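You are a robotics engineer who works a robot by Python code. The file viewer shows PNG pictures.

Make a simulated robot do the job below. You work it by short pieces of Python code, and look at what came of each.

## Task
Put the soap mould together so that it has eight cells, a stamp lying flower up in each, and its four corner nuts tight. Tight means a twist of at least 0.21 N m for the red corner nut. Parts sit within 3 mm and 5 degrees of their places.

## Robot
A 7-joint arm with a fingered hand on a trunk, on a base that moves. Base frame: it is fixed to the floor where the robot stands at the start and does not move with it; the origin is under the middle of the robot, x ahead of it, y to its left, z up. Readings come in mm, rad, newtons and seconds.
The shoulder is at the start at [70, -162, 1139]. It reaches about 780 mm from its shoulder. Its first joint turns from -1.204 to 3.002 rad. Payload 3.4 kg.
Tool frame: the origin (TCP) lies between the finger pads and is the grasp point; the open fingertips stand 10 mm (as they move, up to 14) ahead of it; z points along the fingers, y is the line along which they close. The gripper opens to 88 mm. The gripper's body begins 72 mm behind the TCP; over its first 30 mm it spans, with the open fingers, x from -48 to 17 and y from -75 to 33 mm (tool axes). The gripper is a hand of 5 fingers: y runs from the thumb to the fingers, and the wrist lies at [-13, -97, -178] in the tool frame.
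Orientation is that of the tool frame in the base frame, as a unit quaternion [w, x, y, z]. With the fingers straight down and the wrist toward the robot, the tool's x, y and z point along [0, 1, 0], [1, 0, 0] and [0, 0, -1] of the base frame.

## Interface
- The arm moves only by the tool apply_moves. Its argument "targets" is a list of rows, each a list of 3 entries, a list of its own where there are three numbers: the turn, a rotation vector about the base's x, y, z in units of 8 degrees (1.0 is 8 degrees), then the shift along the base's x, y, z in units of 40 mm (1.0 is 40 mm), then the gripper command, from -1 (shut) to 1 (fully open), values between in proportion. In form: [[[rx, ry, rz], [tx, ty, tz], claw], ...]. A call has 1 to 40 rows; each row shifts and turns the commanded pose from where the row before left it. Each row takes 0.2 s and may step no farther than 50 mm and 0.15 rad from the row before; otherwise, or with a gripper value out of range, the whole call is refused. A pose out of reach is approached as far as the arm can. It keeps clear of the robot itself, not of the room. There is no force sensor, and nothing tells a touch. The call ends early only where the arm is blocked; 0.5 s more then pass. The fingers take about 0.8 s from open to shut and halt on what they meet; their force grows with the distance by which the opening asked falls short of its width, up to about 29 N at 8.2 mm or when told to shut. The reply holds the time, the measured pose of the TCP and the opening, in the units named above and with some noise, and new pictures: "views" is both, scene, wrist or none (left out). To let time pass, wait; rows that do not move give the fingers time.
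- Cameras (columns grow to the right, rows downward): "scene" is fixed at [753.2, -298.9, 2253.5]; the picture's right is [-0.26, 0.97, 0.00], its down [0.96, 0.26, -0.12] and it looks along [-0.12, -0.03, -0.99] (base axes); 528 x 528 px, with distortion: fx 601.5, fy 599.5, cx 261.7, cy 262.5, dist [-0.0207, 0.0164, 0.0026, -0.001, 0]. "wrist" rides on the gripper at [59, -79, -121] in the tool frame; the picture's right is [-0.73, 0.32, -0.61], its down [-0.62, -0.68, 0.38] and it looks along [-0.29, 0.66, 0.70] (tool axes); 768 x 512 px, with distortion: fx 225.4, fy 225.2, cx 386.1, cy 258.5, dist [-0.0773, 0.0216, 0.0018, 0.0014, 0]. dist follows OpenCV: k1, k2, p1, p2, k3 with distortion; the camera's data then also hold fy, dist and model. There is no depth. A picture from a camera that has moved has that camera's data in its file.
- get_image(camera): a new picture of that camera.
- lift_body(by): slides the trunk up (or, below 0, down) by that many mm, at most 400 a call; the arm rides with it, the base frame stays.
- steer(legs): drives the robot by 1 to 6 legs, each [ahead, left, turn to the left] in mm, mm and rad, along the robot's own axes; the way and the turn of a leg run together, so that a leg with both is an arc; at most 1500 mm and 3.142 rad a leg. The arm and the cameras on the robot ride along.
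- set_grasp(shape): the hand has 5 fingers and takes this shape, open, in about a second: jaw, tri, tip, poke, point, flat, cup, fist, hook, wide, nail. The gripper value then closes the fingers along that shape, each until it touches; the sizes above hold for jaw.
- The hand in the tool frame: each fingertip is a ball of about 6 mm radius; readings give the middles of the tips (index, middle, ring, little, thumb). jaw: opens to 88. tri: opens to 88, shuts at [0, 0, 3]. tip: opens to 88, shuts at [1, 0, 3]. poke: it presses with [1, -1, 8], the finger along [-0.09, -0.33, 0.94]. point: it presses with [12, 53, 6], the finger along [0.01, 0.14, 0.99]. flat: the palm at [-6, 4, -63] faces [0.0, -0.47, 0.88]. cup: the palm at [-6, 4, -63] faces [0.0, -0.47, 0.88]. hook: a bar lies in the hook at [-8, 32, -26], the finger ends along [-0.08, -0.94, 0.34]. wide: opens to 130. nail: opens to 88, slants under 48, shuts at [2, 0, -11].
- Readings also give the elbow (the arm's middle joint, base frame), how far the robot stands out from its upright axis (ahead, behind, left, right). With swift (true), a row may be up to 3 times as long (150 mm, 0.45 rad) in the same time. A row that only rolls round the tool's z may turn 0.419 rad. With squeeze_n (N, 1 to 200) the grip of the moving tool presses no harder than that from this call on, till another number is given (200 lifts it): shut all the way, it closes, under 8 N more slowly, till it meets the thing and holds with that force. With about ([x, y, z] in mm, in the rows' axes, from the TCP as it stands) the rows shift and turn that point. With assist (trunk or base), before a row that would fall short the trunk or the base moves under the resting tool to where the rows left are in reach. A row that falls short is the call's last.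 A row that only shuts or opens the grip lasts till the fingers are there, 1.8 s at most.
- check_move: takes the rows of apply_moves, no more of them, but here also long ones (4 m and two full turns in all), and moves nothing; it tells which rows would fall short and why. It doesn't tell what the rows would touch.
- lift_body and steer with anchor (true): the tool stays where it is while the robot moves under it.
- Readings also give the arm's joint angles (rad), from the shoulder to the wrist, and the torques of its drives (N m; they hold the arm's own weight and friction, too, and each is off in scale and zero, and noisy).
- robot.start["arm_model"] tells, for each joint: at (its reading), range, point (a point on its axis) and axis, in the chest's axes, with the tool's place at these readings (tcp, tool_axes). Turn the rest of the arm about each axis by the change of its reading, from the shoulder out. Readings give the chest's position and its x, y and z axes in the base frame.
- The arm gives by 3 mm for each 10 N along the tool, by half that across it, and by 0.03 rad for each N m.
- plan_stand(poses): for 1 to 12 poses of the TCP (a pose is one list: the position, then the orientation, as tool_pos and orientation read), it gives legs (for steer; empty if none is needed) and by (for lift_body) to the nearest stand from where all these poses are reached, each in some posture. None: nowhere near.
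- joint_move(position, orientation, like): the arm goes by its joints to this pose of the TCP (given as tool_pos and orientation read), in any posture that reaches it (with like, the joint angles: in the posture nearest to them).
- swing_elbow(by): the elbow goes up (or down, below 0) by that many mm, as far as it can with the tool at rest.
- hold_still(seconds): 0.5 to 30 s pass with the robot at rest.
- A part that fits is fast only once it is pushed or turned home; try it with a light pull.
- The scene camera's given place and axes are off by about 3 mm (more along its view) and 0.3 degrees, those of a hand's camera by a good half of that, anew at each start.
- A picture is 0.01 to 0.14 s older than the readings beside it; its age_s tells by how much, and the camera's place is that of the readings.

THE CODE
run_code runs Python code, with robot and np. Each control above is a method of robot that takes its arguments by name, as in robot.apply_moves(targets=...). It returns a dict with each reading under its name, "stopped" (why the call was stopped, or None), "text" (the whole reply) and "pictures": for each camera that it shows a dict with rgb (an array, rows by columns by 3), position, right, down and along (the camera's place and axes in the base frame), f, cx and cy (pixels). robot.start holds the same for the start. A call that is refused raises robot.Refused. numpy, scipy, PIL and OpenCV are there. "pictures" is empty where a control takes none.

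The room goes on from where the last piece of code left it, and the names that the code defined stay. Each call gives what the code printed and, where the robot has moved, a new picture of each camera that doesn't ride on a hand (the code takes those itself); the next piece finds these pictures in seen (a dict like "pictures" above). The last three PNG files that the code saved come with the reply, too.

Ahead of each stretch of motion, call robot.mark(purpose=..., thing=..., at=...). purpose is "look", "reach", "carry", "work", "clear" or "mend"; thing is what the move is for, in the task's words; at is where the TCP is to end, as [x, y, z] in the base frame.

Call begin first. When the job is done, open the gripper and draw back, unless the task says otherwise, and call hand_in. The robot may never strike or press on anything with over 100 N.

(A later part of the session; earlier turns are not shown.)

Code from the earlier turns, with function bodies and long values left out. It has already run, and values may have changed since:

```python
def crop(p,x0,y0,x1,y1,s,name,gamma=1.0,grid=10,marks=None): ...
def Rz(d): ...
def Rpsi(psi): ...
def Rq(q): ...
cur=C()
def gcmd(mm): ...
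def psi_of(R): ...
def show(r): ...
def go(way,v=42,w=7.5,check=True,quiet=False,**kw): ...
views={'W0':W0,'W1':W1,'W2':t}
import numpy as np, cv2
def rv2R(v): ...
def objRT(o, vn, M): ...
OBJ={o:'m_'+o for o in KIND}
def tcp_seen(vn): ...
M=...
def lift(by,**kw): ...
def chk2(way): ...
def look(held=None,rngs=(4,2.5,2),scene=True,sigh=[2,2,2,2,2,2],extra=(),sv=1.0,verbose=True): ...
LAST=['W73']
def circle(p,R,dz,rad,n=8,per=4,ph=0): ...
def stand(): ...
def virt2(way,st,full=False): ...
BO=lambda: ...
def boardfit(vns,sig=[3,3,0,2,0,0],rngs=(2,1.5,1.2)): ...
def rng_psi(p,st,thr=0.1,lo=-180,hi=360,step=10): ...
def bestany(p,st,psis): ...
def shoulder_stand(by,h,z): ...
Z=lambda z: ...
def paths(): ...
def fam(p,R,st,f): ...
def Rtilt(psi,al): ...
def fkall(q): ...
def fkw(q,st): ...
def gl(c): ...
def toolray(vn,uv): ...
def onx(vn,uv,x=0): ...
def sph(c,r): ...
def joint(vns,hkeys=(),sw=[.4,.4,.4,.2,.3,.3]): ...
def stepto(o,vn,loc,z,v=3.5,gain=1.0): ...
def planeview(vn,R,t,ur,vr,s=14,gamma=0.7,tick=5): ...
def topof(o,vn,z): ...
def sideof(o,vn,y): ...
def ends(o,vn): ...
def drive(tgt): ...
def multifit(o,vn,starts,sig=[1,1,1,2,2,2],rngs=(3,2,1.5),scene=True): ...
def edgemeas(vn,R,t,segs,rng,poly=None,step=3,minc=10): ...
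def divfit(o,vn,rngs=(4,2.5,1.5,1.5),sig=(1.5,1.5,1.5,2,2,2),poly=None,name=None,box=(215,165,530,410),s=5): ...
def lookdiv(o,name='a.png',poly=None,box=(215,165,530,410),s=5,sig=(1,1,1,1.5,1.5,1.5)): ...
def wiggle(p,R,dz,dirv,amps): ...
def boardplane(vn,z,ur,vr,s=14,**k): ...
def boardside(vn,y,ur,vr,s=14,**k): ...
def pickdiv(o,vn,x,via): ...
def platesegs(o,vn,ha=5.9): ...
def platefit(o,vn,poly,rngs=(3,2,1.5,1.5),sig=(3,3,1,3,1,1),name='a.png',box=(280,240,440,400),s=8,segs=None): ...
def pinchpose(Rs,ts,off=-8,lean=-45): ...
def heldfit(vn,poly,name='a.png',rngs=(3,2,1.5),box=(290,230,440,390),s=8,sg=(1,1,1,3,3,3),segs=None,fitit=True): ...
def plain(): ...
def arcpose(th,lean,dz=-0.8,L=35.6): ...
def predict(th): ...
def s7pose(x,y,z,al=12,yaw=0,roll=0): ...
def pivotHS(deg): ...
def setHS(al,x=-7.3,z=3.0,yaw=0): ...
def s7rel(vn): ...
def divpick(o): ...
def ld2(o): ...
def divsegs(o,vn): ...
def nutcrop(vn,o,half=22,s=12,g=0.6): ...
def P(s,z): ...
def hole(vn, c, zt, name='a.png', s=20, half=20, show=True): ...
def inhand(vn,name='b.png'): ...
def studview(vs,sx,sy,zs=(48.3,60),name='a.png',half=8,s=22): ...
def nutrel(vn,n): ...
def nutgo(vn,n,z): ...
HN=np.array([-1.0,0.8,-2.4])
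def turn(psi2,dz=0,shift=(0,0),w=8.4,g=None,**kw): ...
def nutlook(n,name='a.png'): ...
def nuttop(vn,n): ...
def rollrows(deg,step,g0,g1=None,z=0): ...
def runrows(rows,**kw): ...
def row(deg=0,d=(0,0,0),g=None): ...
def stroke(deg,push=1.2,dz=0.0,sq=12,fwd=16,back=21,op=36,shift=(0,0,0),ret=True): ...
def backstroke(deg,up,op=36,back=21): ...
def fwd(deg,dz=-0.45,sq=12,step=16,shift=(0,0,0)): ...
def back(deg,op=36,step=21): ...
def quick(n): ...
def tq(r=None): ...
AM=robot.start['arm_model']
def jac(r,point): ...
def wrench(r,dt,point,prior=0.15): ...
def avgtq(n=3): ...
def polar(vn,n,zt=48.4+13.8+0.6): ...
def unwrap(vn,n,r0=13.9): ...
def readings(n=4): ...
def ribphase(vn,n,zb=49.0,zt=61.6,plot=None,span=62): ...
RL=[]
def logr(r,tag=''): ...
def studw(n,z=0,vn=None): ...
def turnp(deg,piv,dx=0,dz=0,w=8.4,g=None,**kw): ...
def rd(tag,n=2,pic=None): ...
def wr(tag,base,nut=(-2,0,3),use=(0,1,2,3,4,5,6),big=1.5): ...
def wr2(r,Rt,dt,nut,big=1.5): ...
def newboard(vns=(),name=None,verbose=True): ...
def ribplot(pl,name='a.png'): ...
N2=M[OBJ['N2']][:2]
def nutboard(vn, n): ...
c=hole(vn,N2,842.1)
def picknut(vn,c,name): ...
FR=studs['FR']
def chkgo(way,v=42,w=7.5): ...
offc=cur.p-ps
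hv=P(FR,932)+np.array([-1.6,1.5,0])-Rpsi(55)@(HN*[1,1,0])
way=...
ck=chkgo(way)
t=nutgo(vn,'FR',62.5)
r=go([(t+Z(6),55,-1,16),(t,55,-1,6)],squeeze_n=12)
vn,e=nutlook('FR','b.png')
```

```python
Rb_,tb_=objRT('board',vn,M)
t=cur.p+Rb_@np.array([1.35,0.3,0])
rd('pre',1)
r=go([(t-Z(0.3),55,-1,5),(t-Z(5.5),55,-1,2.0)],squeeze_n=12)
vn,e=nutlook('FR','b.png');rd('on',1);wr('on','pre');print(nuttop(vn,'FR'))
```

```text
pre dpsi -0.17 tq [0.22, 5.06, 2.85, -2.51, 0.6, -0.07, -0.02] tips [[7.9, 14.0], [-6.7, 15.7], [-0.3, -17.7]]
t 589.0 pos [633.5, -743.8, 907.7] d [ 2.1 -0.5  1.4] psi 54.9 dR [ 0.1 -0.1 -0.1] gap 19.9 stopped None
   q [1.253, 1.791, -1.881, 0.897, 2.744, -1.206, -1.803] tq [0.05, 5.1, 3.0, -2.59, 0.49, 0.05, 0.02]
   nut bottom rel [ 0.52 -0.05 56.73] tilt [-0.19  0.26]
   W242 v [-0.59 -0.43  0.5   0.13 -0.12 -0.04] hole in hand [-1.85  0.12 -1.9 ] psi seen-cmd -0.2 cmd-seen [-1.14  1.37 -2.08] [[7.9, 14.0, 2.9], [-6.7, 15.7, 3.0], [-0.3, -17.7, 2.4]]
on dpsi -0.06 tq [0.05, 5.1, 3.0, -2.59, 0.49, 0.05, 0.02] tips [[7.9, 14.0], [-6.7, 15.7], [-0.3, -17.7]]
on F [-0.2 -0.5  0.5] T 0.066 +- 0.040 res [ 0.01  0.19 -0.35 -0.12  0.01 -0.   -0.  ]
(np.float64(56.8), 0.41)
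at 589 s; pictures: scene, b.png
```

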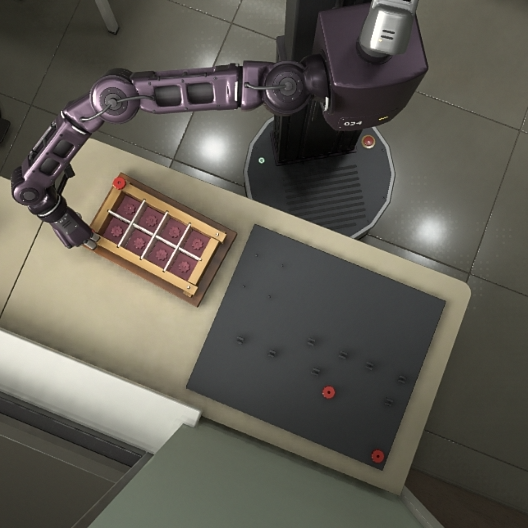

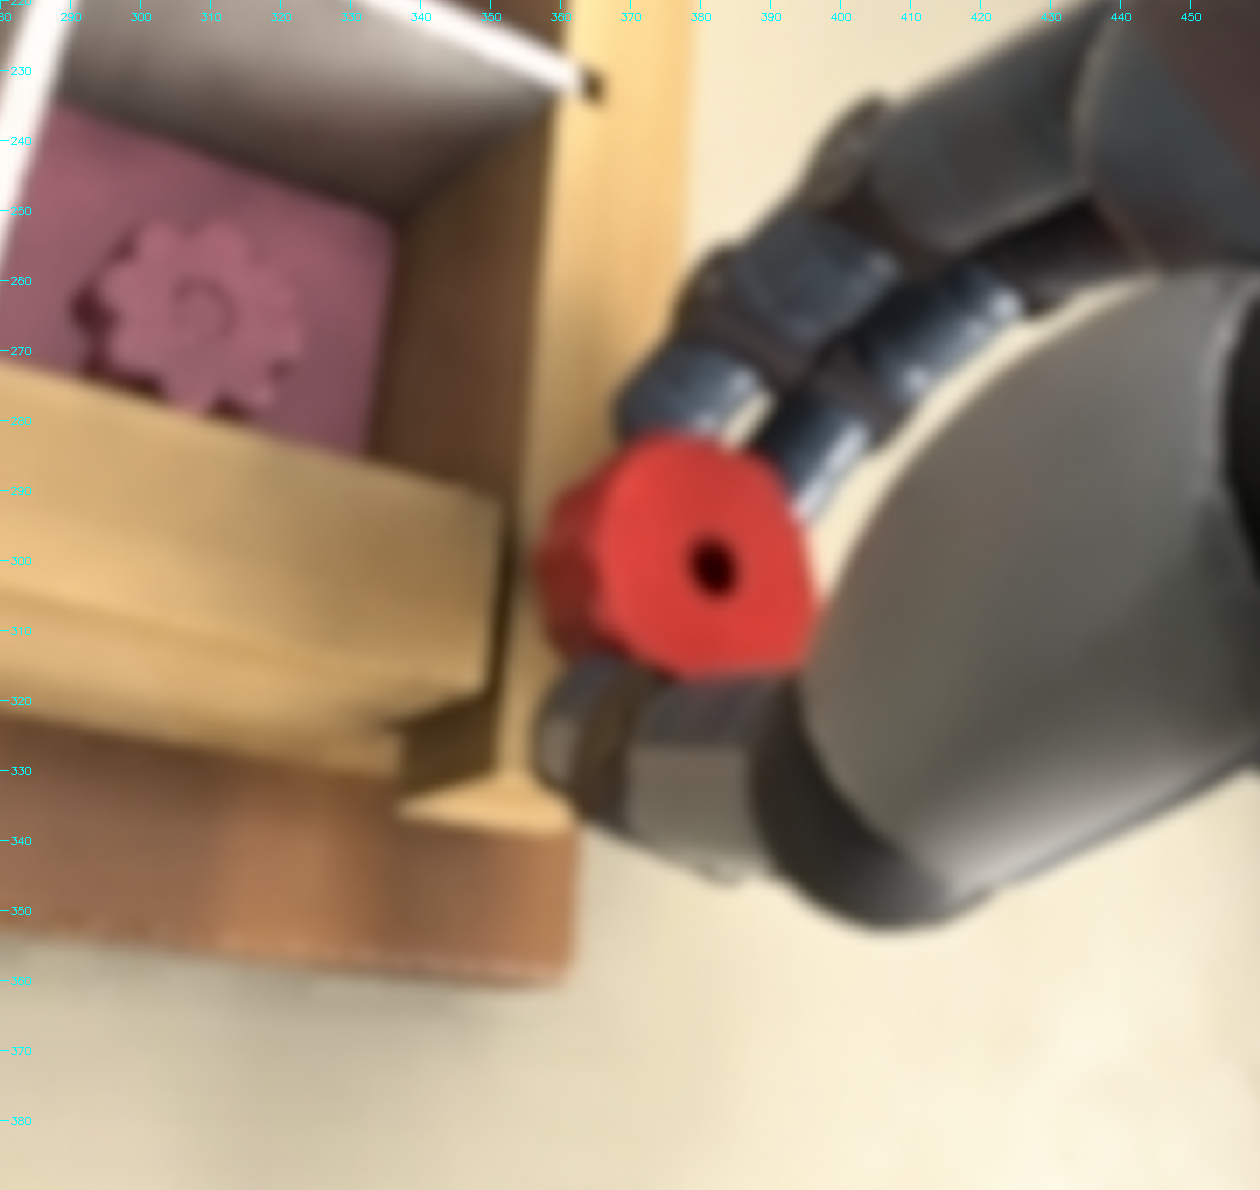

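```python
robot.mark(purpose='work',thing='red corner nut (far right): screw on',at=[float(cur.p[0]),float(cur.p[1]),float(cur.p[2]-5)])
r=go([(cur.p-Z(4.8),55,-1,1.7)],squeeze_n=12,quiet=True)
vn,e=nutlook('FR',None);rd('on2',1);wr('on2','pre');print(nuttop(vn,'FR'))
r=turnp(-80,(-1.2,-0.25),dz=-0.2,g=-1,squeeze_n=12)
vn,e=nutlook('FR','b.png');print(nuttop(vn,'FR'))
```

```text
nut bottom rel [ 0.41  0.01 52.96] tilt [-0.18  0.42]
   W243 v [-0.2  -0.42  0.55  0.04 -0.25 -0.04] hole in hand [-1.73  0.44 -1.9 ] psi seen-cmd -0.29 cmd-seen [-1.19  1.27 -3.11] [[8.2, 15.2, 3.0], [-6.6, 15.7, 3.4], [-0.3, -17.7, 2.4]]
on2 dpsi -0.06 tq [-0.18, 5.39, 2.15, -3.3, 0.22, 0.27, -0.08] tips [[8.2, 15.2], [-6.6, 15.7], [-0.3, -17.7]]
on2 F [-1.2 -1.8  1.3] T -0.000 +- 0.040 res [-0.07  0.37  0.18  0.14  0.    0.   -0.  ]
(np.float64(53.34), 0.04)
t 592.3 pos [634.5, -743.2, 902.2] d [1.5 0.  0.9] psi -25.2 dR [ 0.1 -0.2 -0.2] gap 19.2 stopped None
   q [0.066, 2.063, -1.335, 1.696, 2.527, 0.182, -0.014] tq [0.65, 14.45, 1.44, -3.25, 0.17, 0.78, 0.02]
   nut bottom rel [ 0.32 -0.41 52.3 ] tilt [-0.37 -0.07]
   W244 v [-0.92 -0.24  1.13  0.3   0.25  0.52] hole in hand [-1.48  0.6  -1.9 ] psi seen-cmd 0.28 cmd-seen [-1.37  1.01 -2.67] [[7.8, 14.3, 3.0], [-7.4, 14.5, 2.4], [-0.3, -17.7, 2.4]]
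(np.float64(53.09), -0.04)
at 592 s; pictures: scene, b.png
```

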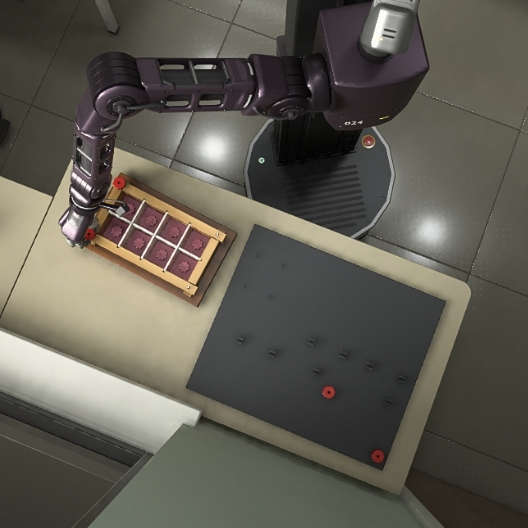

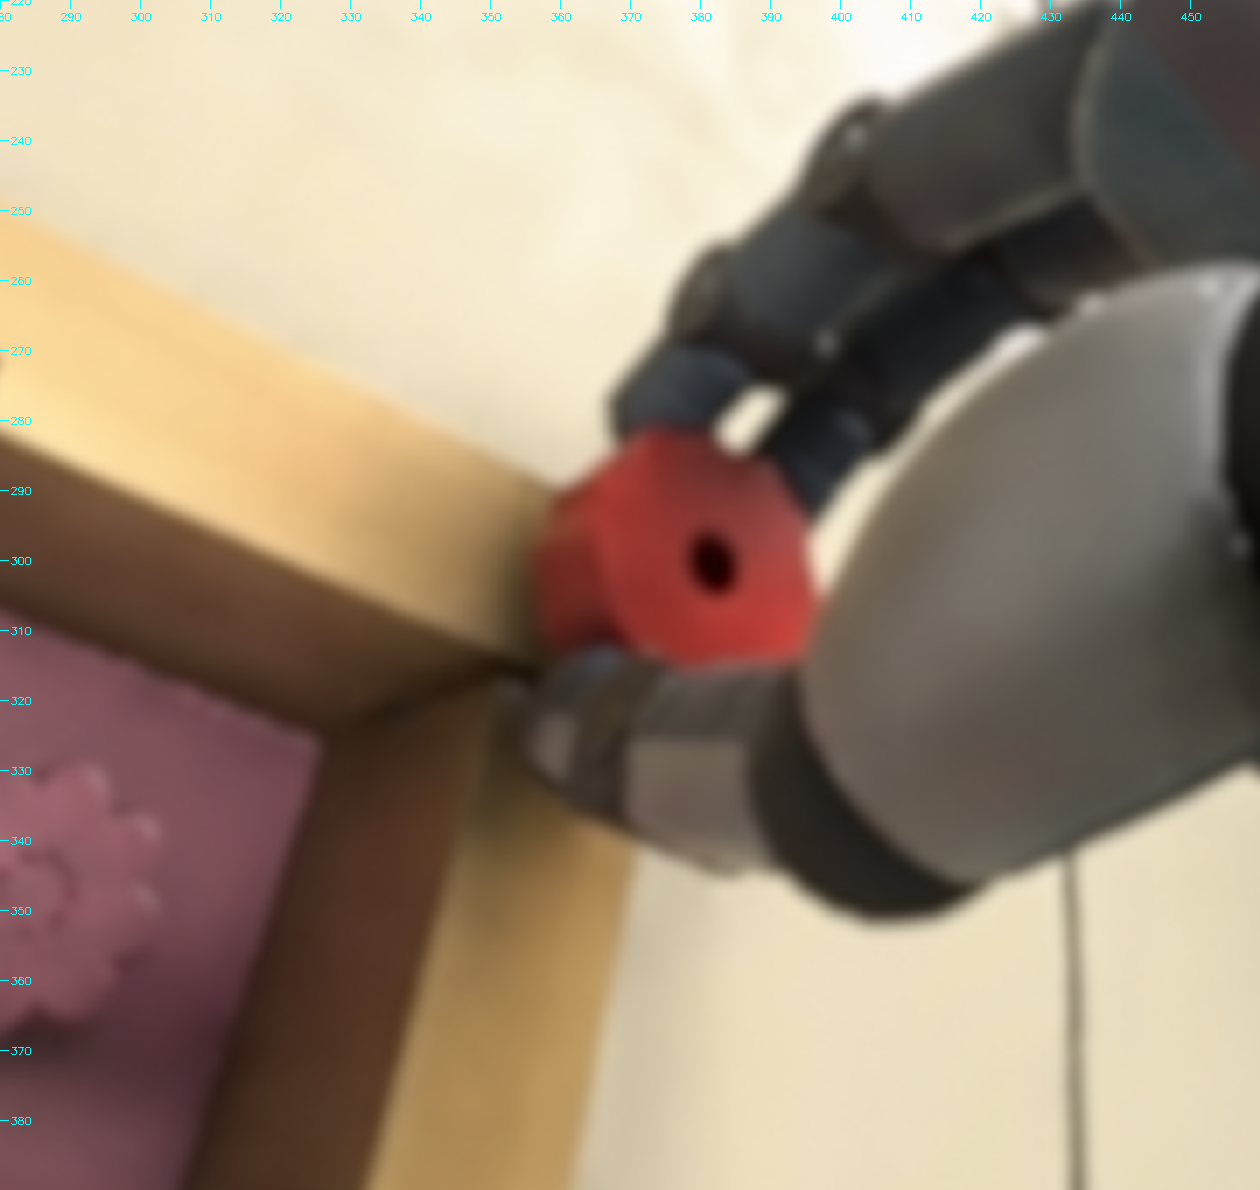

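```python
r=turnp(-90,(-1.2,-0.25),dz=-0.25,g=-1,squeeze_n=12)
vn,e,z=quick('FR');rd('s1',1);print(inhand(vn,None).round(2),r['elbow'])
crop(views[vn],280,220,460,390,5,'b.png',0.9)
```

```text
t 595.0 pos [635.2, -744.0, 904.2] d [1.9 1.  3.1] psi -114.8 dR [0.1 0.3 0.2] gap 18.6 stopped None
   q [-1.038, 2.416, -0.826, 1.463, 2.665, -0.52, 1.888] tq [6.82, 6.76, -2.6, -3.09, 0.02, 0.17, -0.01]
     W245 tcp rel [ 0.2   1.1  50.97] nut z 52.02 0.13 v [-0.2  0.5 -1.8 -0.   0.3  0.1] dpsi 0.32
s1 dpsi 0.18 tq [6.82, 6.76, -2.6, -3.09, 0.02, 0.17, -0.01] tips [[7.5, 14.3], [-8.3, 16.2], [-0.3, -17.7]]
[-2.05  1.   -1.89] [574.4, -495.0, 1275.9]
at 595 s; pictures: scene, b.png
```

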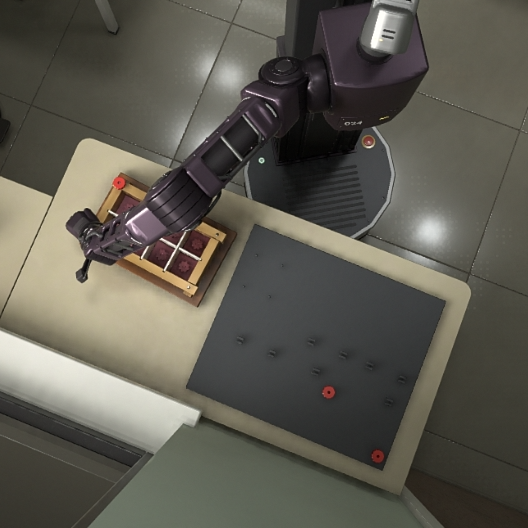

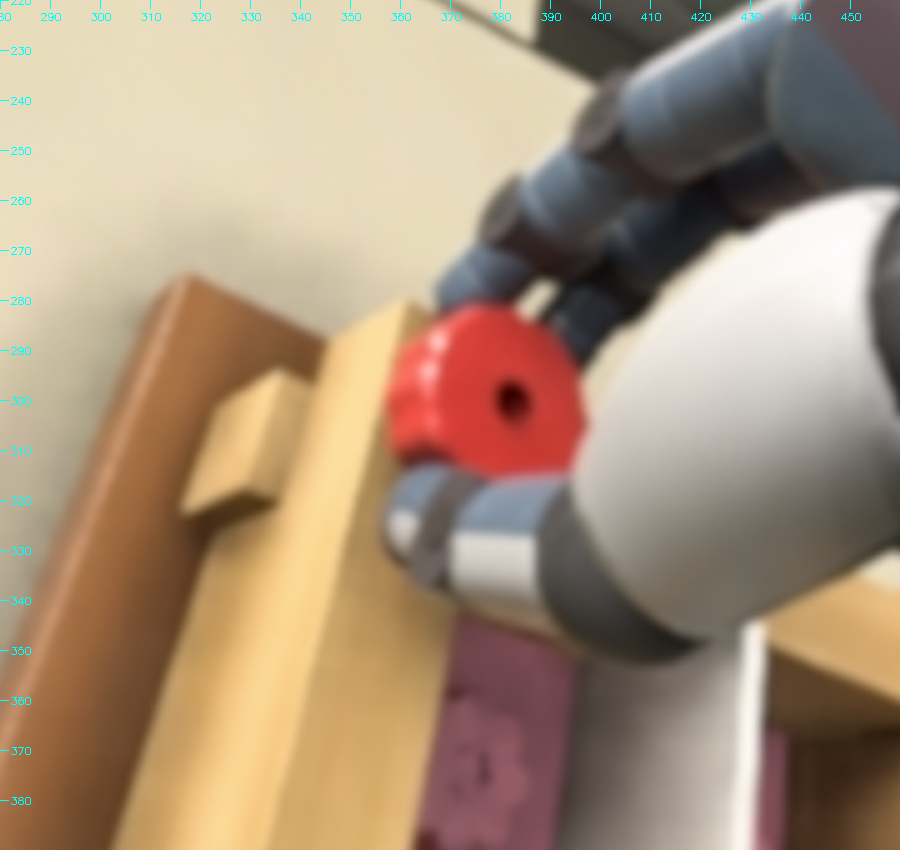

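```python
def back2(deg,shift=(0,0,0),op=36,step=21.5):
    g=gcmd(op);rows=[row(0,(0,0,0),g)]+([row(8,shift,g)] if np.linalg.norm(shift)>0 else []);rows+=rollrows(deg-8*(len(rows)-1),step,g);rows[-1][2]=gcmd(32)
    return runrows(rows,squeeze_n=15)
sh=cur.R@np.array([-1.2,-0.25,0])+Z(1.2)
r=back2(170,sh)
vn,e,z=quick('FR')
crop(views[vn],280,220,460,390,5,'a.png',0.9)
if r is not None and np.hypot(*e[:2])<1.2 and 51.5<z<54:
    r=fwd(170);vn,e,z=quick('FR');rd('s2',1)
    crop(views[vn],280,220,460,390,5,'b.png',0.9)
```

```text
t 598.3 pos [632.9, -744.4, 904.0] d [ 0.6 -0.2  1.7] psi 55.0 dR [-0.1  0.1 -0. ] gap 32.2 stopped None
   q [-0.698, 1.845, -0.988, 0.862, 0.756, 1.302, 0.833] tq [2.32, 12.68, -0.76, -4.02, 0.46, 0.35, -0.02]
     W246 tcp rel [ 1.14  0.7  52.94] nut z 53.13 -0.0 v [ 0.3 -1.6  0.1  0.1 -0.2 -0.1] dpsi -0.0
at 598 s; pictures: scene, a.png
```

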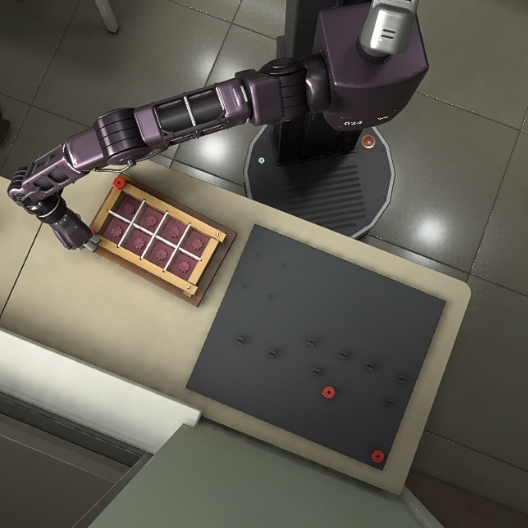

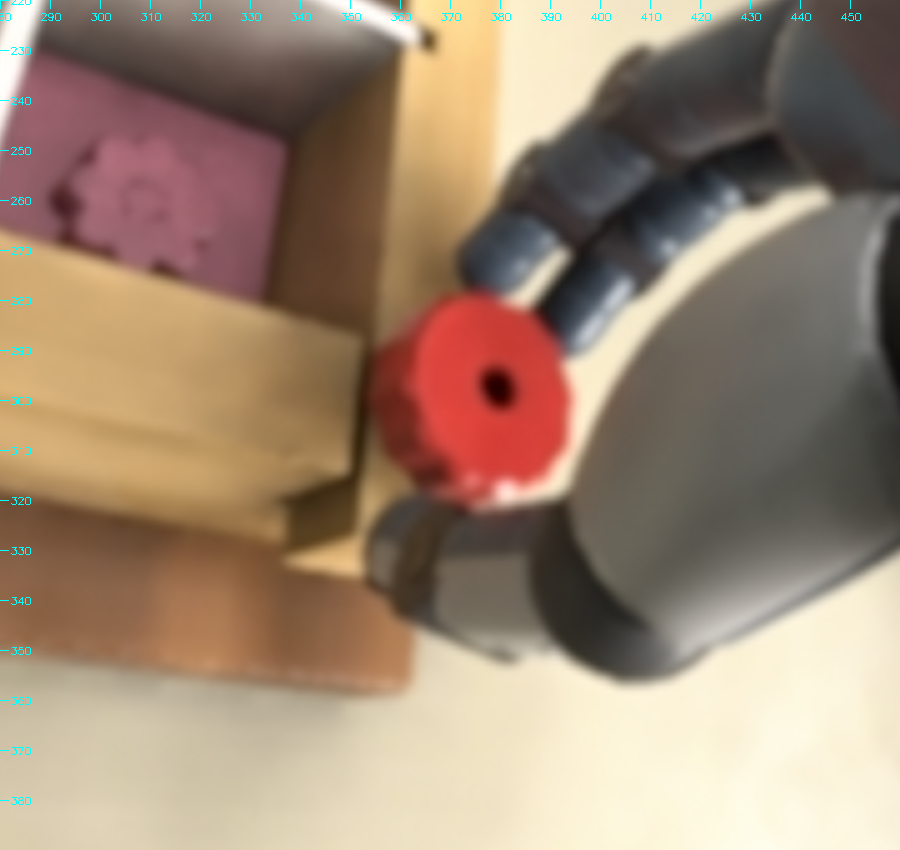

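```python
ab=[float(x) for x in cur.R@np.array([-2.0,-0.6,0])]
try:
    print(robot.check_move(targets=rollrows(-170,16,-1),about=ab)['text'])
except Exception as e: print('refused',e)
```

```text
every row is in reach
fingertips at the last pose, as now bent (base frame): [[634.0, -771.0, 901.0], [621.0, -765.0, 901.0], [620.0, -734.0, 951.0], [612.0, -729.0, 956.0], [646.0, -728.0, 902.0]]
at 598 s; pictures: scene
```

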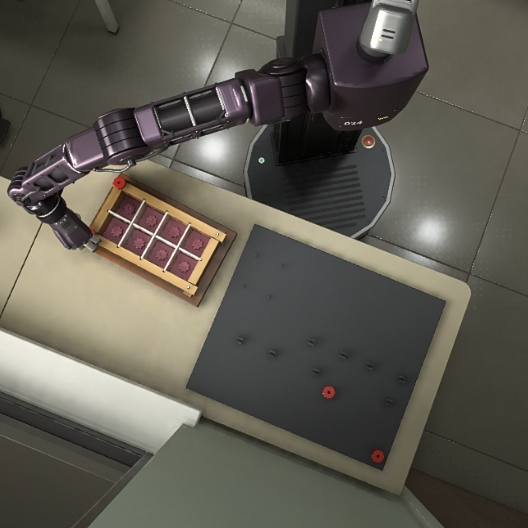

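```python
PV=np.array([-1.5,-0.4,0])
def runab(rows,piv=None,**kw):
    piv=PV if piv is None else piv
    ab=[float(x) for x in cur.R@piv];c=robot.check_move(targets=rows,about=ab)
    if 'every row is in reach' not in c['text']: print('NOT RUN',c['text']);return None
    r=robot.apply_moves(targets=rows,views='none',about=ab,**kw);cur.r=r
    if r['stopped'] or 'short' in r['text']:
        print(r['text']);cur.p=np.array(r['tool_pos']);cur.R=Rq(r['orientation']);cur.g=rows[-1][2];return None
    ax=cur.p+cur.R@piv
    for rv,t,g in rows: ax=ax+np.array(t)*40;cur.R=rv2R(np.radians(np.array(rv)*8))@cur.R
    cur.p=ax-cur.R@piv;cur.g=rows[-1][2];show(r);return r
def fwd2(deg,dz=-0.45,sq=12,step=16,shift=(0,0,0)):
    rows=([row(0,shift,gcmd(32))] if np.linalg.norm(shift)>0 else [])+[row(0,(0,0,0),-1),row(-8,(0,0,dz),-1)]+rollrows(-(deg-8),step,-1)
    return runab(rows,squeeze_n=sq)
def back2(deg,shift=(0,0,0),op=36,step=21.5):
    g=gcmd(op);rows=[row(0,(0,0,0),g)]+([row(8,shift,g)] if np.linalg.norm(shift)>0 else []);rows+=rollrows(deg-8*(len(rows)-1),step,g);rows[-1][2]=gcmd(32)
    return runab(rows,squeeze_n=15)
def q2(n):
    vn=look(None,scene=False,verbose=False);ps,Rs=tcp_seen(vn);s=Rs.T@(studw(n,59.4,vn)-ps);z,sd=nuttop(vn,n)
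    print('    ',vn,'stud in tool',s[:2].round(2),'tcp z %.1f'%(48+s[2]),'nut z',z,sd,'hole',inhand(vn,None)[:2].round(2),'dpsi',round((psi_of(Rs)-psi_of(cur.R)+180)%360-180,2),'tq',cur.r['joint torques'][4:],np.array(cur.r['fingertips'])[[0,1,4],:2].tolist());return vn,s,z
Rb_,tb_=objRT('board',vn,M)
try:
    r=fwd2(170,dz=-0.6,shift=Rb_@np.array([-1.55,-1.8,0]));vn,s,z=q2('FR')
    crop(views[vn],280,220,460,390,5,'b.png',0.9)
except robot.Refused as e: print('refused',e)
```

```text
t 602.3 pos [635.1, -744.1, 903.4] d [2.  0.4 1.7] psi -115.2 dR [ 0.3 -0.1 -0.2] gap 19.7 stopped None
   q [-1.059, 2.433, -0.85, 1.468, 2.763, -0.503, 1.817] tq [7.5, 6.2, -4.88, -3.71, -0.41, 0.08, 0.05]
     W247 stud in tool [-0.7   0.41] tcp z 50.8 nut z 51.49 0.19 hole [-1.49  1.07] dpsi 0.16 tq [-0.41, 0.08, 0.05] [[7.7, 15.7], [-8.7, 15.8], [-0.3, -16.4]]
at 602 s; pictures: scene, b.png
```

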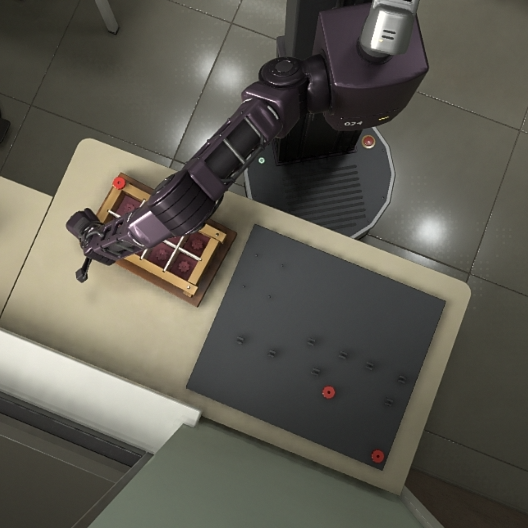

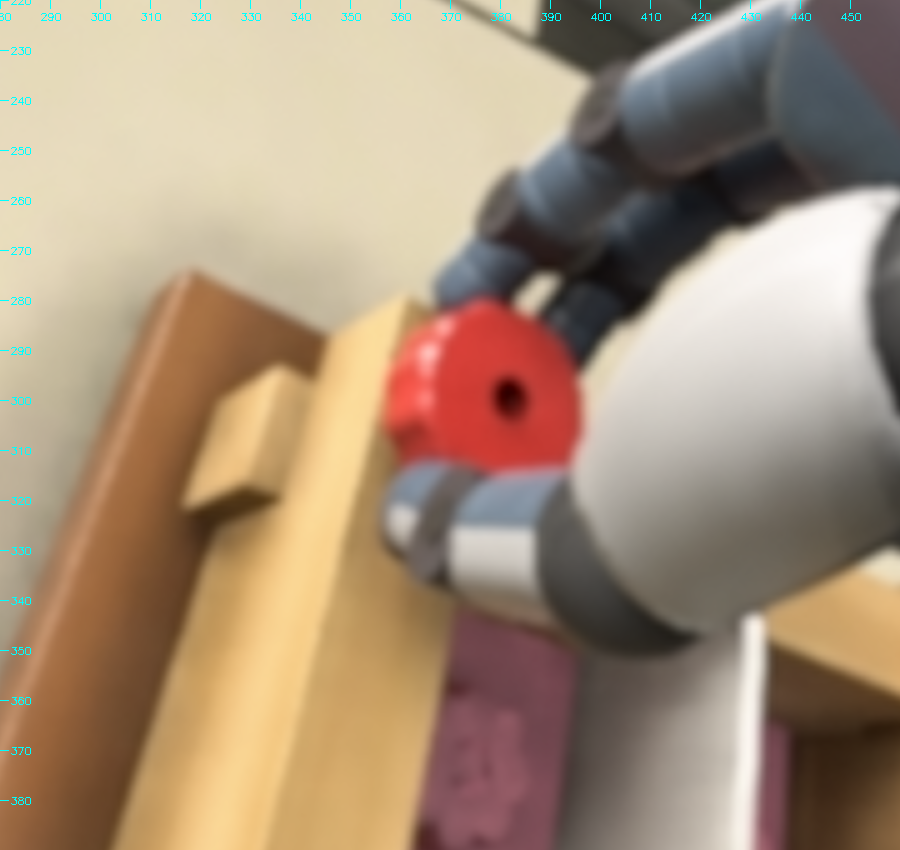

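```python
def strokes(n,k,deg,dz=-0.45):
    for i in range(k):
        if back2(deg) is None: return
        vn,s,z0=q2(n)
        if np.hypot(*(s[:2]-[-1.2,0]))>2.0: print('off centre');return
        if fwd2(deg,dz=dz) is None: return
        vn,s,z=q2(n)
        if np.hypot(*(s[:2]-[-1.2,0]))>2.0: print('off centre');return
    return vn
vn=strokes('FR',5,170)
crop(views[LAST[0]],280,220,460,390,5,'b.png',0.9)
```

```text
t 606.0 pos [632.1, -743.3, 903.9] d [ 1.2 -1.   2.2] psi 54.8 dR [ 0.2 -0.2 -0.2] gap 33.1 stopped None
   q [-0.688, 1.854, -1.005, 0.88, 0.768, 1.299, 0.824] tq [1.52, 12.2, -0.54, -4.18, 0.36, 0.38, 0.04]
     W248 stud in tool [-1.02  0.5 ] tcp z 53.0 nut z 52.75 0.1 hole [-1.22  0.63] dpsi -0.2 tq [0.36, 0.38, 0.04] [[7.3, 21.7], [-7.8, 22.3], [-0.4, -21.4]]
t 610.1 pos [634.7, -745.0, 902.7] d [ 1.6 -0.5  1.5] psi -115.2 dR [ 0.2 -0.  -0.2] gap 21.0 stopped None
   q [-1.066, 2.431, -0.843, 1.47, 2.752, -0.497, 1.833] tq [7.35, 6.0, -4.32, -2.94, -0.29, 0.1, 0.02]
     W249 stud in tool [-0.27  0.62] tcp z 50.6 nut z 50.88 0.06 hole [-0.71  1.07] dpsi 0.06 tq [-0.29, 0.1, 0.02] [[6.8, 16.2], [-6.7, 16.1], [1.3, -17.2]]
t 613.3 pos [632.7, -742.7, 904.1] d [ 1.8 -0.4  2.9] psi 55.1 dR [0.  0.  0.1] gap 31.1 stopped None
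   q [-0.677, 1.852, -1.009, 0.887, 0.757, 1.29, 0.82] tq [2.04, 12.97, -0.49, -3.88, 0.4, 0.37, -0.01]
     W250 stud in tool [-1.51  1.37] tcp z 52.9 nut z 52.2 -0.02 hole [-1.4   1.27] dpsi -0.17 tq [0.4, 0.37, -0.01] [[7.2, 22.0], [-7.3, 22.2], [0.7, -22.4]]
t 616.5 pos [635.6, -745.7, 902.8] d [ 2.5 -1.2  2. ] psi -115.3 dR [ 0.1  0.1 -0.3] gap 20.4 stopped None
   q [-1.065, 2.431, -0.845, 1.464, 2.759, -0.503, 1.827] tq [6.76, 4.83, -3.81, -1.89, -0.15, -0.69, -0.04]
     W251 stud in tool [-1.12 -0.41] tcp z 49.4 nut z 51.28 0.14 hole [-2.49  1.08] dpsi 0.36 tq [-0.15, -0.69, -0.04] [[7.1, 14.5], [-6.4, 17.9], [0.1, -16.5]]
t 619.5 pos [631.8, -743.9, 902.6] d [ 0.9 -1.6  1.8] psi 55.1 dR [-0.  -0.1  0.1] gap 31.4 stopped None
   q [-0.672, 1.85, -1.007, 0.883, 0.752, 1.29, 0.819] tq [1.7, 12.83, -0.79, -3.91, 0.48, 0.36, 0.06]
     W252 stud in tool [-1.75  1.7 ] tcp z 52.1 nut z 51.62 -0.07 hole [-1.74  1.78] dpsi 0.13 tq [0.48, 0.36, 0.06] [[7.1, 22.0], [-7.4, 22.3], [-0.4, -21.8]]
t 623.0 pos [634.6, -745.0, 902.7] d [ 1.5 -0.5  2.4] psi -115.1 dR [ 0.1 -0.  -0.1] gap 18.8 stopped None
   q [-1.065, 2.433, -0.845, 1.468, 2.752, -0.497, 1.834] tq [7.07, 5.92, -3.61, -3.17, -0.17, 0.07, 0.01]
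     W253 stud in tool [-0.72  0.09] tcp z 49.4 nut z 50.2 0.19 hole [-1.52  0.83] dpsi 0.05 tq [-0.17, 0.07, 0.01] [[7.8, 14.7], [-7.2, 16.3], [-0.1, -16.8]]
t 626.1 pos [631.7, -744.3, 902.5] d [ 0.8 -2.   2.2] psi 54.8 dR [ 0.1 -0.  -0.2] gap 31.0 stopped None
   q [-0.686, 1.852, -1.007, 0.881, 0.764, 1.297, 0.82] tq [1.57, 12.2, -0.51, -4.26, 0.4, 0.51, 0.03]
     W254 stud in tool [-1.53  0.86] tcp z 52.0 nut z 51.16 0.04 hole [-1.39  0.6 ] dpsi 0.13 tq [0.4, 0.51, 0.03] [[7.0, 21.8], [-6.7, 22.0], [-1.0, -21.5]]
t 629.5 pos [634.6, -744.7, 900.8] d [ 1.5 -0.2  0.9] psi -115.5 dR [ 0.   0.1 -0.5] gap 20.5 stopped None
   q [-1.073, 2.431, -0.841, 1.463, 2.759, -0.504, 1.834] tq [6.9, 5.71, -3.98, -1.16, -0.06, -0.9, -0.08]
     W255 stud in tool [-1.48 -0.32] tcp z 49.0 nut z 49.84 0.03 hole [-2.24  0.61] dpsi -0.25 tq [-0.06, -0.9, -0.08] [[6.5, 15.0], [-7.0, 16.1], [0.9, -17.3]]
t 632.5 pos [632.1, -743.6, 901.5] d [ 1.2 -1.3  1.6] psi 55.0 dR [ 0.4  0.  -0. ] gap 31.4 stopped None
   q [-0.658, 1.843, -1.009, 0.876, 0.74, 1.293, 0.831] tq [1.44, 12.79, -0.58, -3.8, 0.47, 0.36, 0.05]
     W256 stud in tool [-1.87  1.45] tcp z 51.2 nut z 50.67 -0.08 hole [-1.8   1.54] dpsi -0.15 tq [0.47, 0.36, 0.05] [[6.8, 22.7], [-6.7, 21.7], [0.4, -22.4]]
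t 635.7 pos [634.2, -744.4, 900.8] d [1.1 0.1 1.4] psi -115.2 dR [ 0.2  0.3 -0.2] gap 20.5 stopped None
   q [-1.068, 2.426, -0.834, 1.463, 2.733, -0.506, 1.847] tq [6.1, 5.12, -3.99, -2.63, -0.33, -0.38, 0.02]
     W257 stud in tool [-0.35 -0.66] tcp z 48.4 nut z 50.13 -0.05 hole [-1.49  0.88] dpsi 0.38 tq [-0.33, -0.38, 0.02] [[7.2, 14.8], [-8.4, 16.5], [-0.1, -17.1]]
at 636 s; pictures: scene, b.png
```

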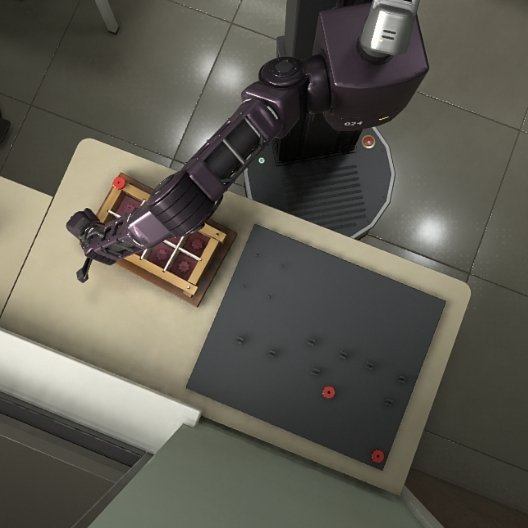

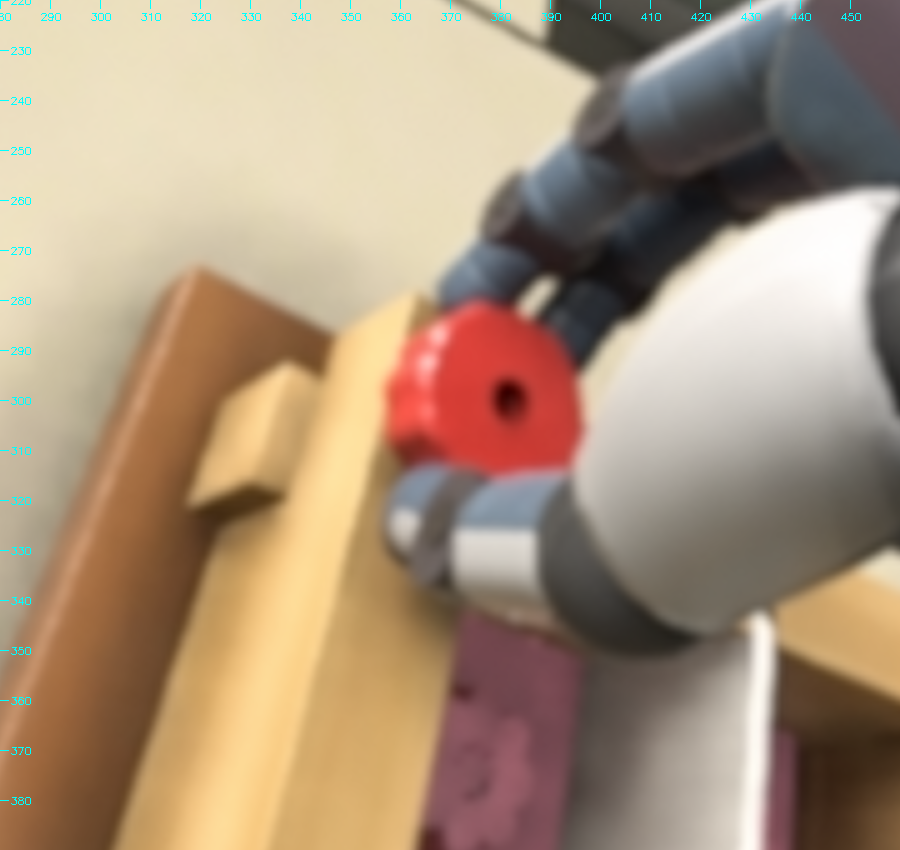

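```python
vn=strokes('FR',2,170,dz=-0.4)
if vn:
    r=back2(170);vn,s,z=q2('FR');print(ribphase(vn,'FR'))
crop(views[LAST[0]],280,220,460,390,5,'b.png',0.9)
```

```text
t 638.7 pos [632.6, -744.4, 900.8] d [ 1.7 -2.1  1.4] psi 54.8 dR [ 0.2 -0.2 -0.2] gap 32.1 stopped None
   q [-0.689, 1.848, -0.998, 0.881, 0.764, 1.295, 0.82] tq [1.5, 12.47, -0.74, -3.81, 0.48, 0.35, 0.07]
     W258 stud in tool [-1.16  0.23] tcp z 50.4 nut z 50.42 0.2 hole [-1.55  0.46] dpsi -0.16 tq [0.48, 0.35, 0.07] [[6.4, 21.0], [-7.9, 20.9], [0.0, -22.4]]
t 642.0 pos [635.6, -744.6, 901.0] d [ 2.5 -0.1  2. ] psi -115.5 dR [ 0.   0.  -0.5] gap 21.5 stopped None
   q [-1.075, 2.431, -0.84, 1.464, 2.758, -0.501, 1.838] tq [6.35, 5.2, -3.83, -2.25, -0.27, -0.57, -0.01]
     W259 stud in tool [-1.13  0.19] tcp z 48.1 nut z 48.62 0.13 hole [-1.75  0.78] dpsi -0.28 tq [-0.27, -0.57, -0.01] [[7.3, 15.3], [-7.1, 16.2], [0.4, -16.8]]
t 645.0 pos [631.9, -743.8, 900.7] d [ 1.  -1.5  1.7] psi 54.7 dR [-0.  -0.1 -0.3] gap 30.9 stopped None
   q [-0.653, 1.85, -1.019, 0.892, 0.749, 1.283, 0.82] tq [2.34, 13.14, -0.93, -3.85, 0.47, 0.39, 0.0]
     W260 stud in tool [-1.76  1.52] tcp z 50.1 nut z 49.98 -0.1 hole [-1.91  1.89] dpsi -0.35 tq [0.47, 0.39, 0.0] [[6.4, 19.7], [-6.6, 20.6], [0.2, -20.7]]
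t 648.4 pos [635.3, -745.0, 900.7] d [ 2.2 -0.5  2.1] psi -115.3 dR [ 0.   0.1 -0.3] gap 20.7 stopped None
   q [-1.066, 2.428, -0.834, 1.461, 2.737, -0.508, 1.85] tq [6.08, 4.81, -4.31, -2.39, -0.16, -0.61, 0.08]
     W261 stud in tool [-1.52  0.9 ] tcp z 48.3 nut z 48.81 0.13 hole [-2.14  1.5 ] dpsi -0.17 tq [-0.16, -0.61, 0.08] [[7.2, 15.4], [-8.8, 16.8], [-1.7, -17.4]]
t 651.4 pos [631.3, -743.7, 901.0] d [ 0.4 -1.4  2.4] psi 54.7 dR [ 0.2  0.3 -0.3] gap 30.9 stopped None
   q [-0.703, 1.848, -0.991, 0.878, 0.766, 1.295, 0.824] tq [2.52, 12.87, -1.07, -3.76, 0.42, 0.36, -0.02]
     W262 stud in tool [-2.3   1.77] tcp z 49.7 nut z 49.17 0.07 hole [-2.31  1.7 ] dpsi -0.32 tq [0.42, 0.36, -0.02] [[7.0, 22.0], [-8.1, 22.2], [0.0, -21.6]]
[(np.float64(5.0), np.float64(0.1), np.float64(0.05), np.float64(12.4)), (np.float64(24.8), np.float64(0.05), np.float64(0.1), np.float64(14.1))]
at 651 s; pictures: scene, b.png
```

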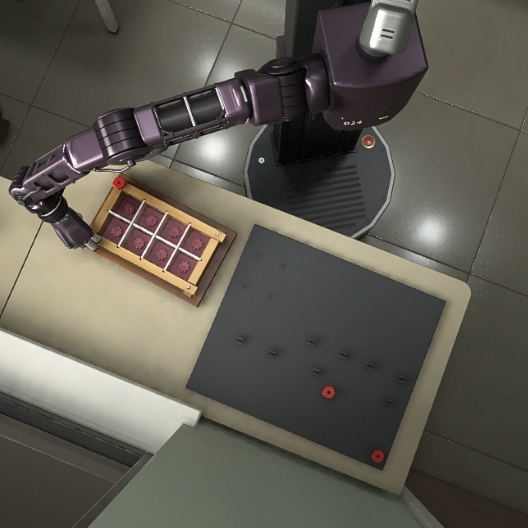

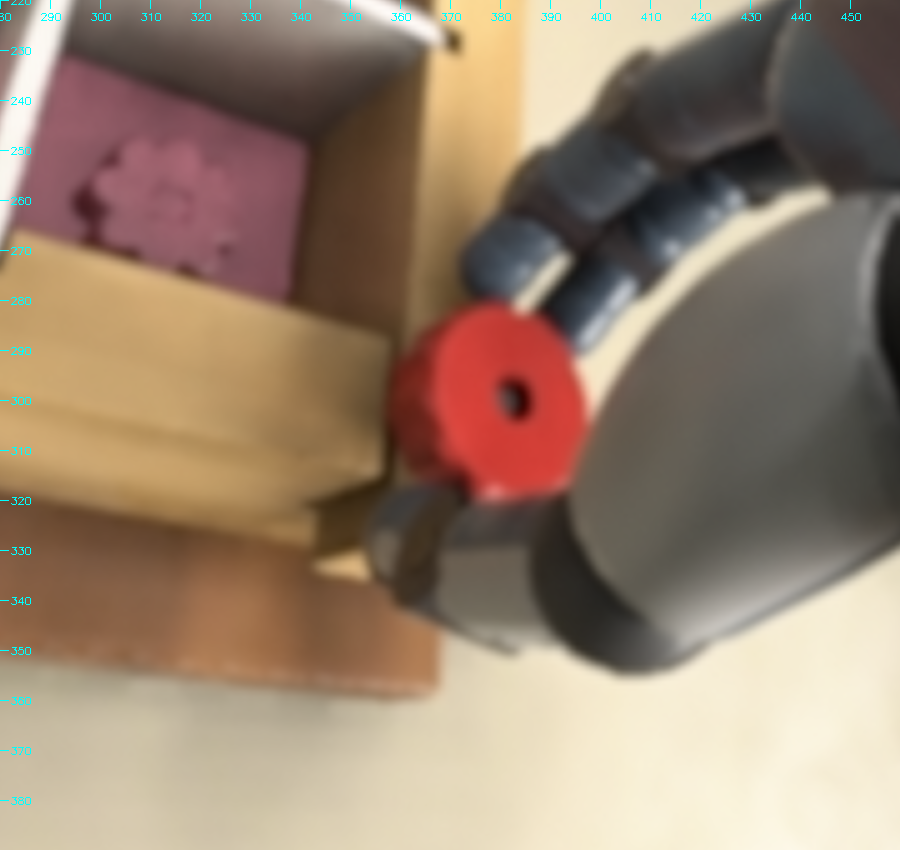

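```python
robot.mark(purpose='work',thing='red corner nut (far right): tighten',at=[float(x) for x in cur.p])
rd('FRo',1)
sh=cur.R@np.array([0.3,1.2,0.8])
r=runab([row(0,sh,gcmd(32)),row(0,(0,0,0),-1)],squeeze_n=22)
r=turnp(-32,(-2.6,0.4),g=-1,squeeze_n=26,quiet=True);vn=rd('FR32',2,'FR');w=wr('FR32','FRo');print(ribphase(vn,'FR'),cur.r['joint angles'])
crop(views[vn],300,240,440,370,6,'a.png',0.8)
```

```text
FRo dpsi -0.28 tq [2.52, 12.87, -1.07, -3.76, 0.42, 0.36, -0.02] tips [[7.0, 22.0], [-8.1, 22.2], [0.0, -21.6]]
t 653.0 pos [632.3, -742.4, 899.2] d [ 1.  -1.2  1.4] psi 54.6 dR [ 0.3  0.1 -0.4] gap 18.2 stopped None
   q [-0.702, 1.848, -0.991, 0.887, 0.77, 1.288, 0.819] tq [2.75, 13.29, 0.31, -4.78, 0.85, 0.39, -0.01]
FR32 dpsi -0.32 tq [2.74, 15.01, -0.58, -4.52, 0.91, 0.25, 0.03] tips [[7.2, 13.1], [-4.0, 16.7], [-3.2, -16.3]]
FR32 dpsi -0.25 tq [2.23, 13.96, -0.49, -4.74, 0.87, 0.43, 0.13] tips [[7.2, 13.1], [-9.9, 16.4], [-1.8, -17.2]]
      W263 stud in tool [-3.73 -0.94  0.09] hole [-5.48  1.81 -1.94] v [ 0.62 -0.57 -0.48  0.22  0.39  0.19] dpsi 0.04
FR32 F [-1.3  1.3 -1.5] T 0.148 +- 0.039 res [ 0.61 -0.56 -0.13  0.06  0.   -0.   -0.  ]
[(np.float64(0.4), np.float64(0.39), np.float64(0.03), np.float64(22.6)), (np.float64(16.5), np.float64(0.06), np.float64(0.07), np.float64(14.8))] [-0.513, 2.0, -1.227, 1.309, 1.173, 0.923, 0.883]
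at 655 s; pictures: scene, a.png
```

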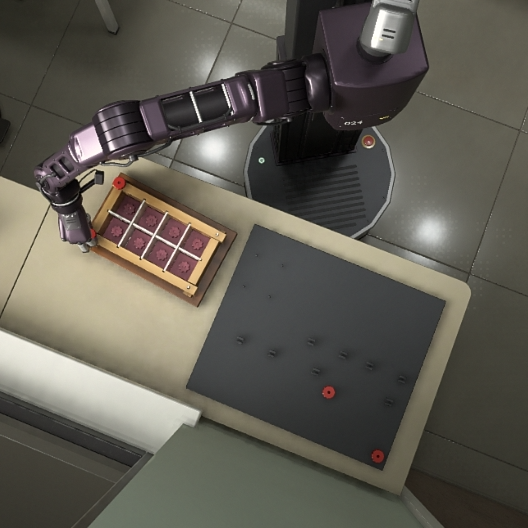

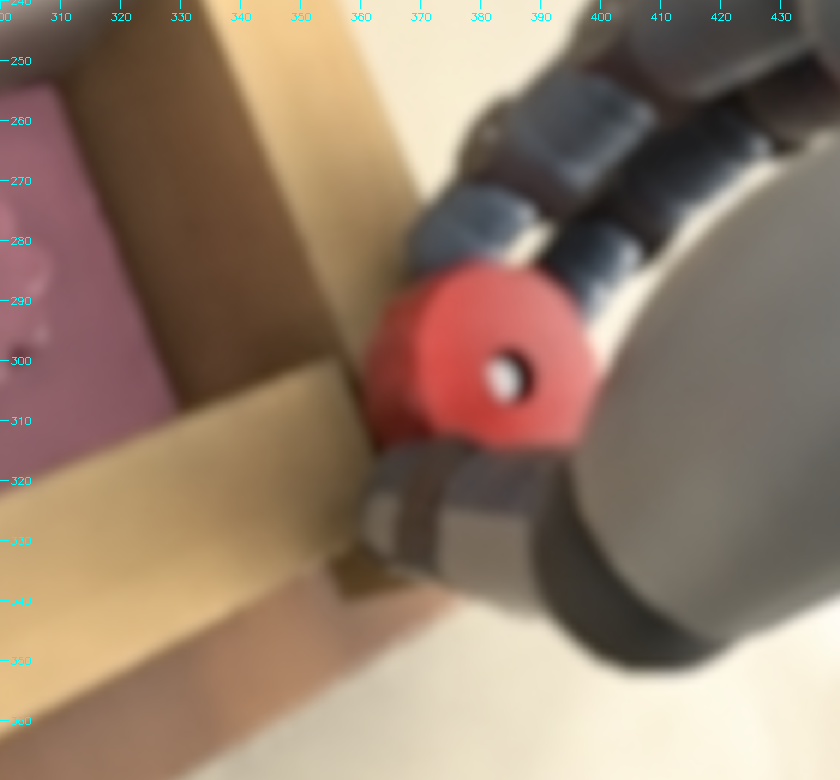

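```python
UN=[([-0.443,1.941,-1.511,1.494,1.075,1.182,0.272],[0.21,0.57,0.01],3),([-0.358,1.995,-1.599,1.74,1.494,1.03,0.353],[0.19,0.55,0.02],3),([-0.305,2.042,-1.597,1.913,1.836,0.906,0.349],[0.195,0.535,0.03],2),
([-1.082,2.442,-0.014,2.175,2.627,0.586,-0.635],[-0.06,0.49,0.02],4),([1.192,1.822,-1.752,0.922,2.686,-1.239,-1.751],[0.6,0.09,-0.02],1),([1.244,1.803,-1.848,0.916,2.717,-1.208,-1.78],[0.6,-0.07,-0.02],1),
([-0.69,1.85,-1.0,0.88,0.765,1.297,0.82],[0.44,0.38,0.03],8),([-0.405,1.929,-1.62,1.531,1.311,1.164,0.391],[0.23,0.54,0.03],1),([-0.401,1.991,-1.566,1.525,1.061,1.204,0.283],[0.18,0.61,0.06],1),([2.412,0.185,-1.705,1.946,1.716,-1.41,1.737],[-0.41,0.05,0.02],1)]
def fkR(q):
    R=np.eye(3)
    for i in range(7):
        a=R@np.array(AM['axis'][i]);R=rv2R(a/np.linalg.norm(a)*(q[i]-AM['at'][i]))@R
    return R@np.array(AM['tool_axes']).T
def gravrows(q):
    r={'joint angles':q,'chest axes':np.eye(3),'chest position':np.zeros(3)};J,tcp=jac(r,np.zeros(3));J,tcp=jac(r,tcp);Rt=fkR(q);J=np.c_[J[:,:3]@Rt,J[:,3:]@Rt]
    X=np.zeros((3,7));X[:,0]=J[4:,2];X[:,1]=J[4:,3];X[:,2]=J[4:,4];X[:,3:6]=np.eye(3);X[:2,6]=J[4:6,3];return X
def gfit():
    global GC
    X=np.vstack([gravrows(q)*min(n,3)**.5 for q,t,n in UN]);y=np.concatenate([np.array(t)*min(n,3)**.5 for q,t,n in UN])
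    GC=np.linalg.lstsq(X,y,rcond=None)[0];print(GC.round(3))
    for q,t,n in UN: print((gravrows(q)@GC-t).round(2),end=' ')
    print()
gfit()
def wr3(tag,nut=(-3,0,3)):
    L=[x for x in RL if x[0]==tag];out=[]
    for x in L:
        r=x[1];Rt=x[3];dt=tq(r)[4:]-gravrows(r['joint angles'])@GC
        J,tcp=jac(r,np.zeros(3));J,tcp=jac(r,tcp+Rt@np.array(nut,float));J=np.c_[J[:,:3]@Rt,J[:,3:]@Rt][4:]
        out.append(np.linalg.solve(J[:,[0,1,5]],dt))
    print(tag,'Fx,Fy,T',np.round(out,2).tolist(),'mean T %.3f'%np.mean(out,0)[2]);return np.mean(out,0)
for t in ('open','shut','t8','t16','t24','t32','open2','f22','open3','s1','FRo','FR32'): wr3(t)
```

```text
[1392.246  -67.689   17.435    0.083    0.153    0.029  -67.689]
[-0.02 -0.01  0.01] [ 0.03  0.   -0.  ] [ 0.01  0.02 -0.01] [-0.01  0.01 -0.  ] [-0.01 -0.09  0.04] [-0.02  0.06  0.04] [-0.02  0.03 -0.01] [ 0.01  0.   -0.01] [ 0.02 -0.05 -0.04] [ 0.04 -0.07 -0.  ] 
open Fx,Fy,T [[-0.59, -0.26, -0.02], [0.17, 0.43, -0.01], [0.02, -0.03, 0.0]] mean T -0.011
shut Fx,Fy,T [[-0.39, 1.48, -0.01], [-0.7, 1.4, 0.04]] mean T 0.015
t8 Fx,Fy,T [[-2.5, 1.14, 0.19], [-1.98, 0.25, 0.13]] mean T 0.158
t16 Fx,Fy,T [[-3.74, 0.03, 0.21], [-4.24, -0.05, 0.18]] mean T 0.197
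t24 Fx,Fy,T [[-5.42, -0.17, 0.23], [-4.72, 0.31, 0.17]] mean T 0.200
t32 Fx,Fy,T [[-6.33, -0.03, 0.23], [-4.55, 0.19, 0.29]] mean T 0.259
open2 Fx,Fy,T [[-0.01, 0.03, -0.02], [0.19, -0.12, 0.02], [0.24, -0.1, 0.0]] mean T -0.000
f22 Fx,Fy,T [[-0.87, 3.84, 0.07], [2.45, 0.87, 0.33], [7.13, 0.68, 0.11]] mean T 0.174
open3 Fx,Fy,T [[0.19, -0.12, 0.02], [-0.0, -0.12, 0.0]] mean T 0.011
s1 Fx,Fy,T [[0.35, -2.93, -0.02]] mean T -0.023
FRo Fx,Fy,T [[-0.34, -0.15, -0.03]] mean T -0.035
FR32 Fx,Fy,T [[-2.36, 2.39, 0.08], [-1.05, 2.49, 0.16]] mean T 0.119
at 655 s; pictures: none, as the robot has not moved
```

```python
def tstep(n,tag,deg,sq,dx=0,dy=0,piv=(-3,0.4),k=2):
    h=np.array([piv[0],piv[1],0.]);ax=cur.p+cur.R@h;m=int(np.ceil(abs(deg)/8.4-1e-6));way=[]
    for i in range(1,m+1):
        f=i/m;R=Rz(deg*f)@cur.R;way.append((ax-R@(h-[dx*f,dy*f,0]),R,-1,50))
    r=go(way,w=8.55,quiet=True,squeeze_n=sq)
    if r is None: return None
    vn=rd(tag,k,n);return wr3(tag)
w=tstep('FR','FR48',-16,20,dx=-1.2,dy=-0.6)
crop(views[LAST[0]],300,240,440,370,6,'a.png',0.8)
```

```text
FR48 dpsi 0.06 tq [2.69, 14.21, -1.21, -3.92, 0.73, 0.27, 0.13] tips [[7.3, 13.7], [-7.2, 17.0], [-0.8, -16.5]]
FR48 dpsi 0.06 tq [1.75, 13.92, -1.24, -4.13, 0.67, 0.32, 0.19] tips [[7.3, 13.7], [-7.2, 17.0], [0.1, -16.6]]
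      W264 stud in tool [-2.26 -0.91  0.1 ] hole [-3.62  1.63 -1.92] v [ 1.75 -1.33 -0.2   0.23  0.52  0.22] dpsi 0.27
FR48 Fx,Fy,T [[-1.44, 1.66, 0.18], [-0.64, 1.18, 0.23]] mean T 0.204
at 657 s; pictures: scene, a.png
```

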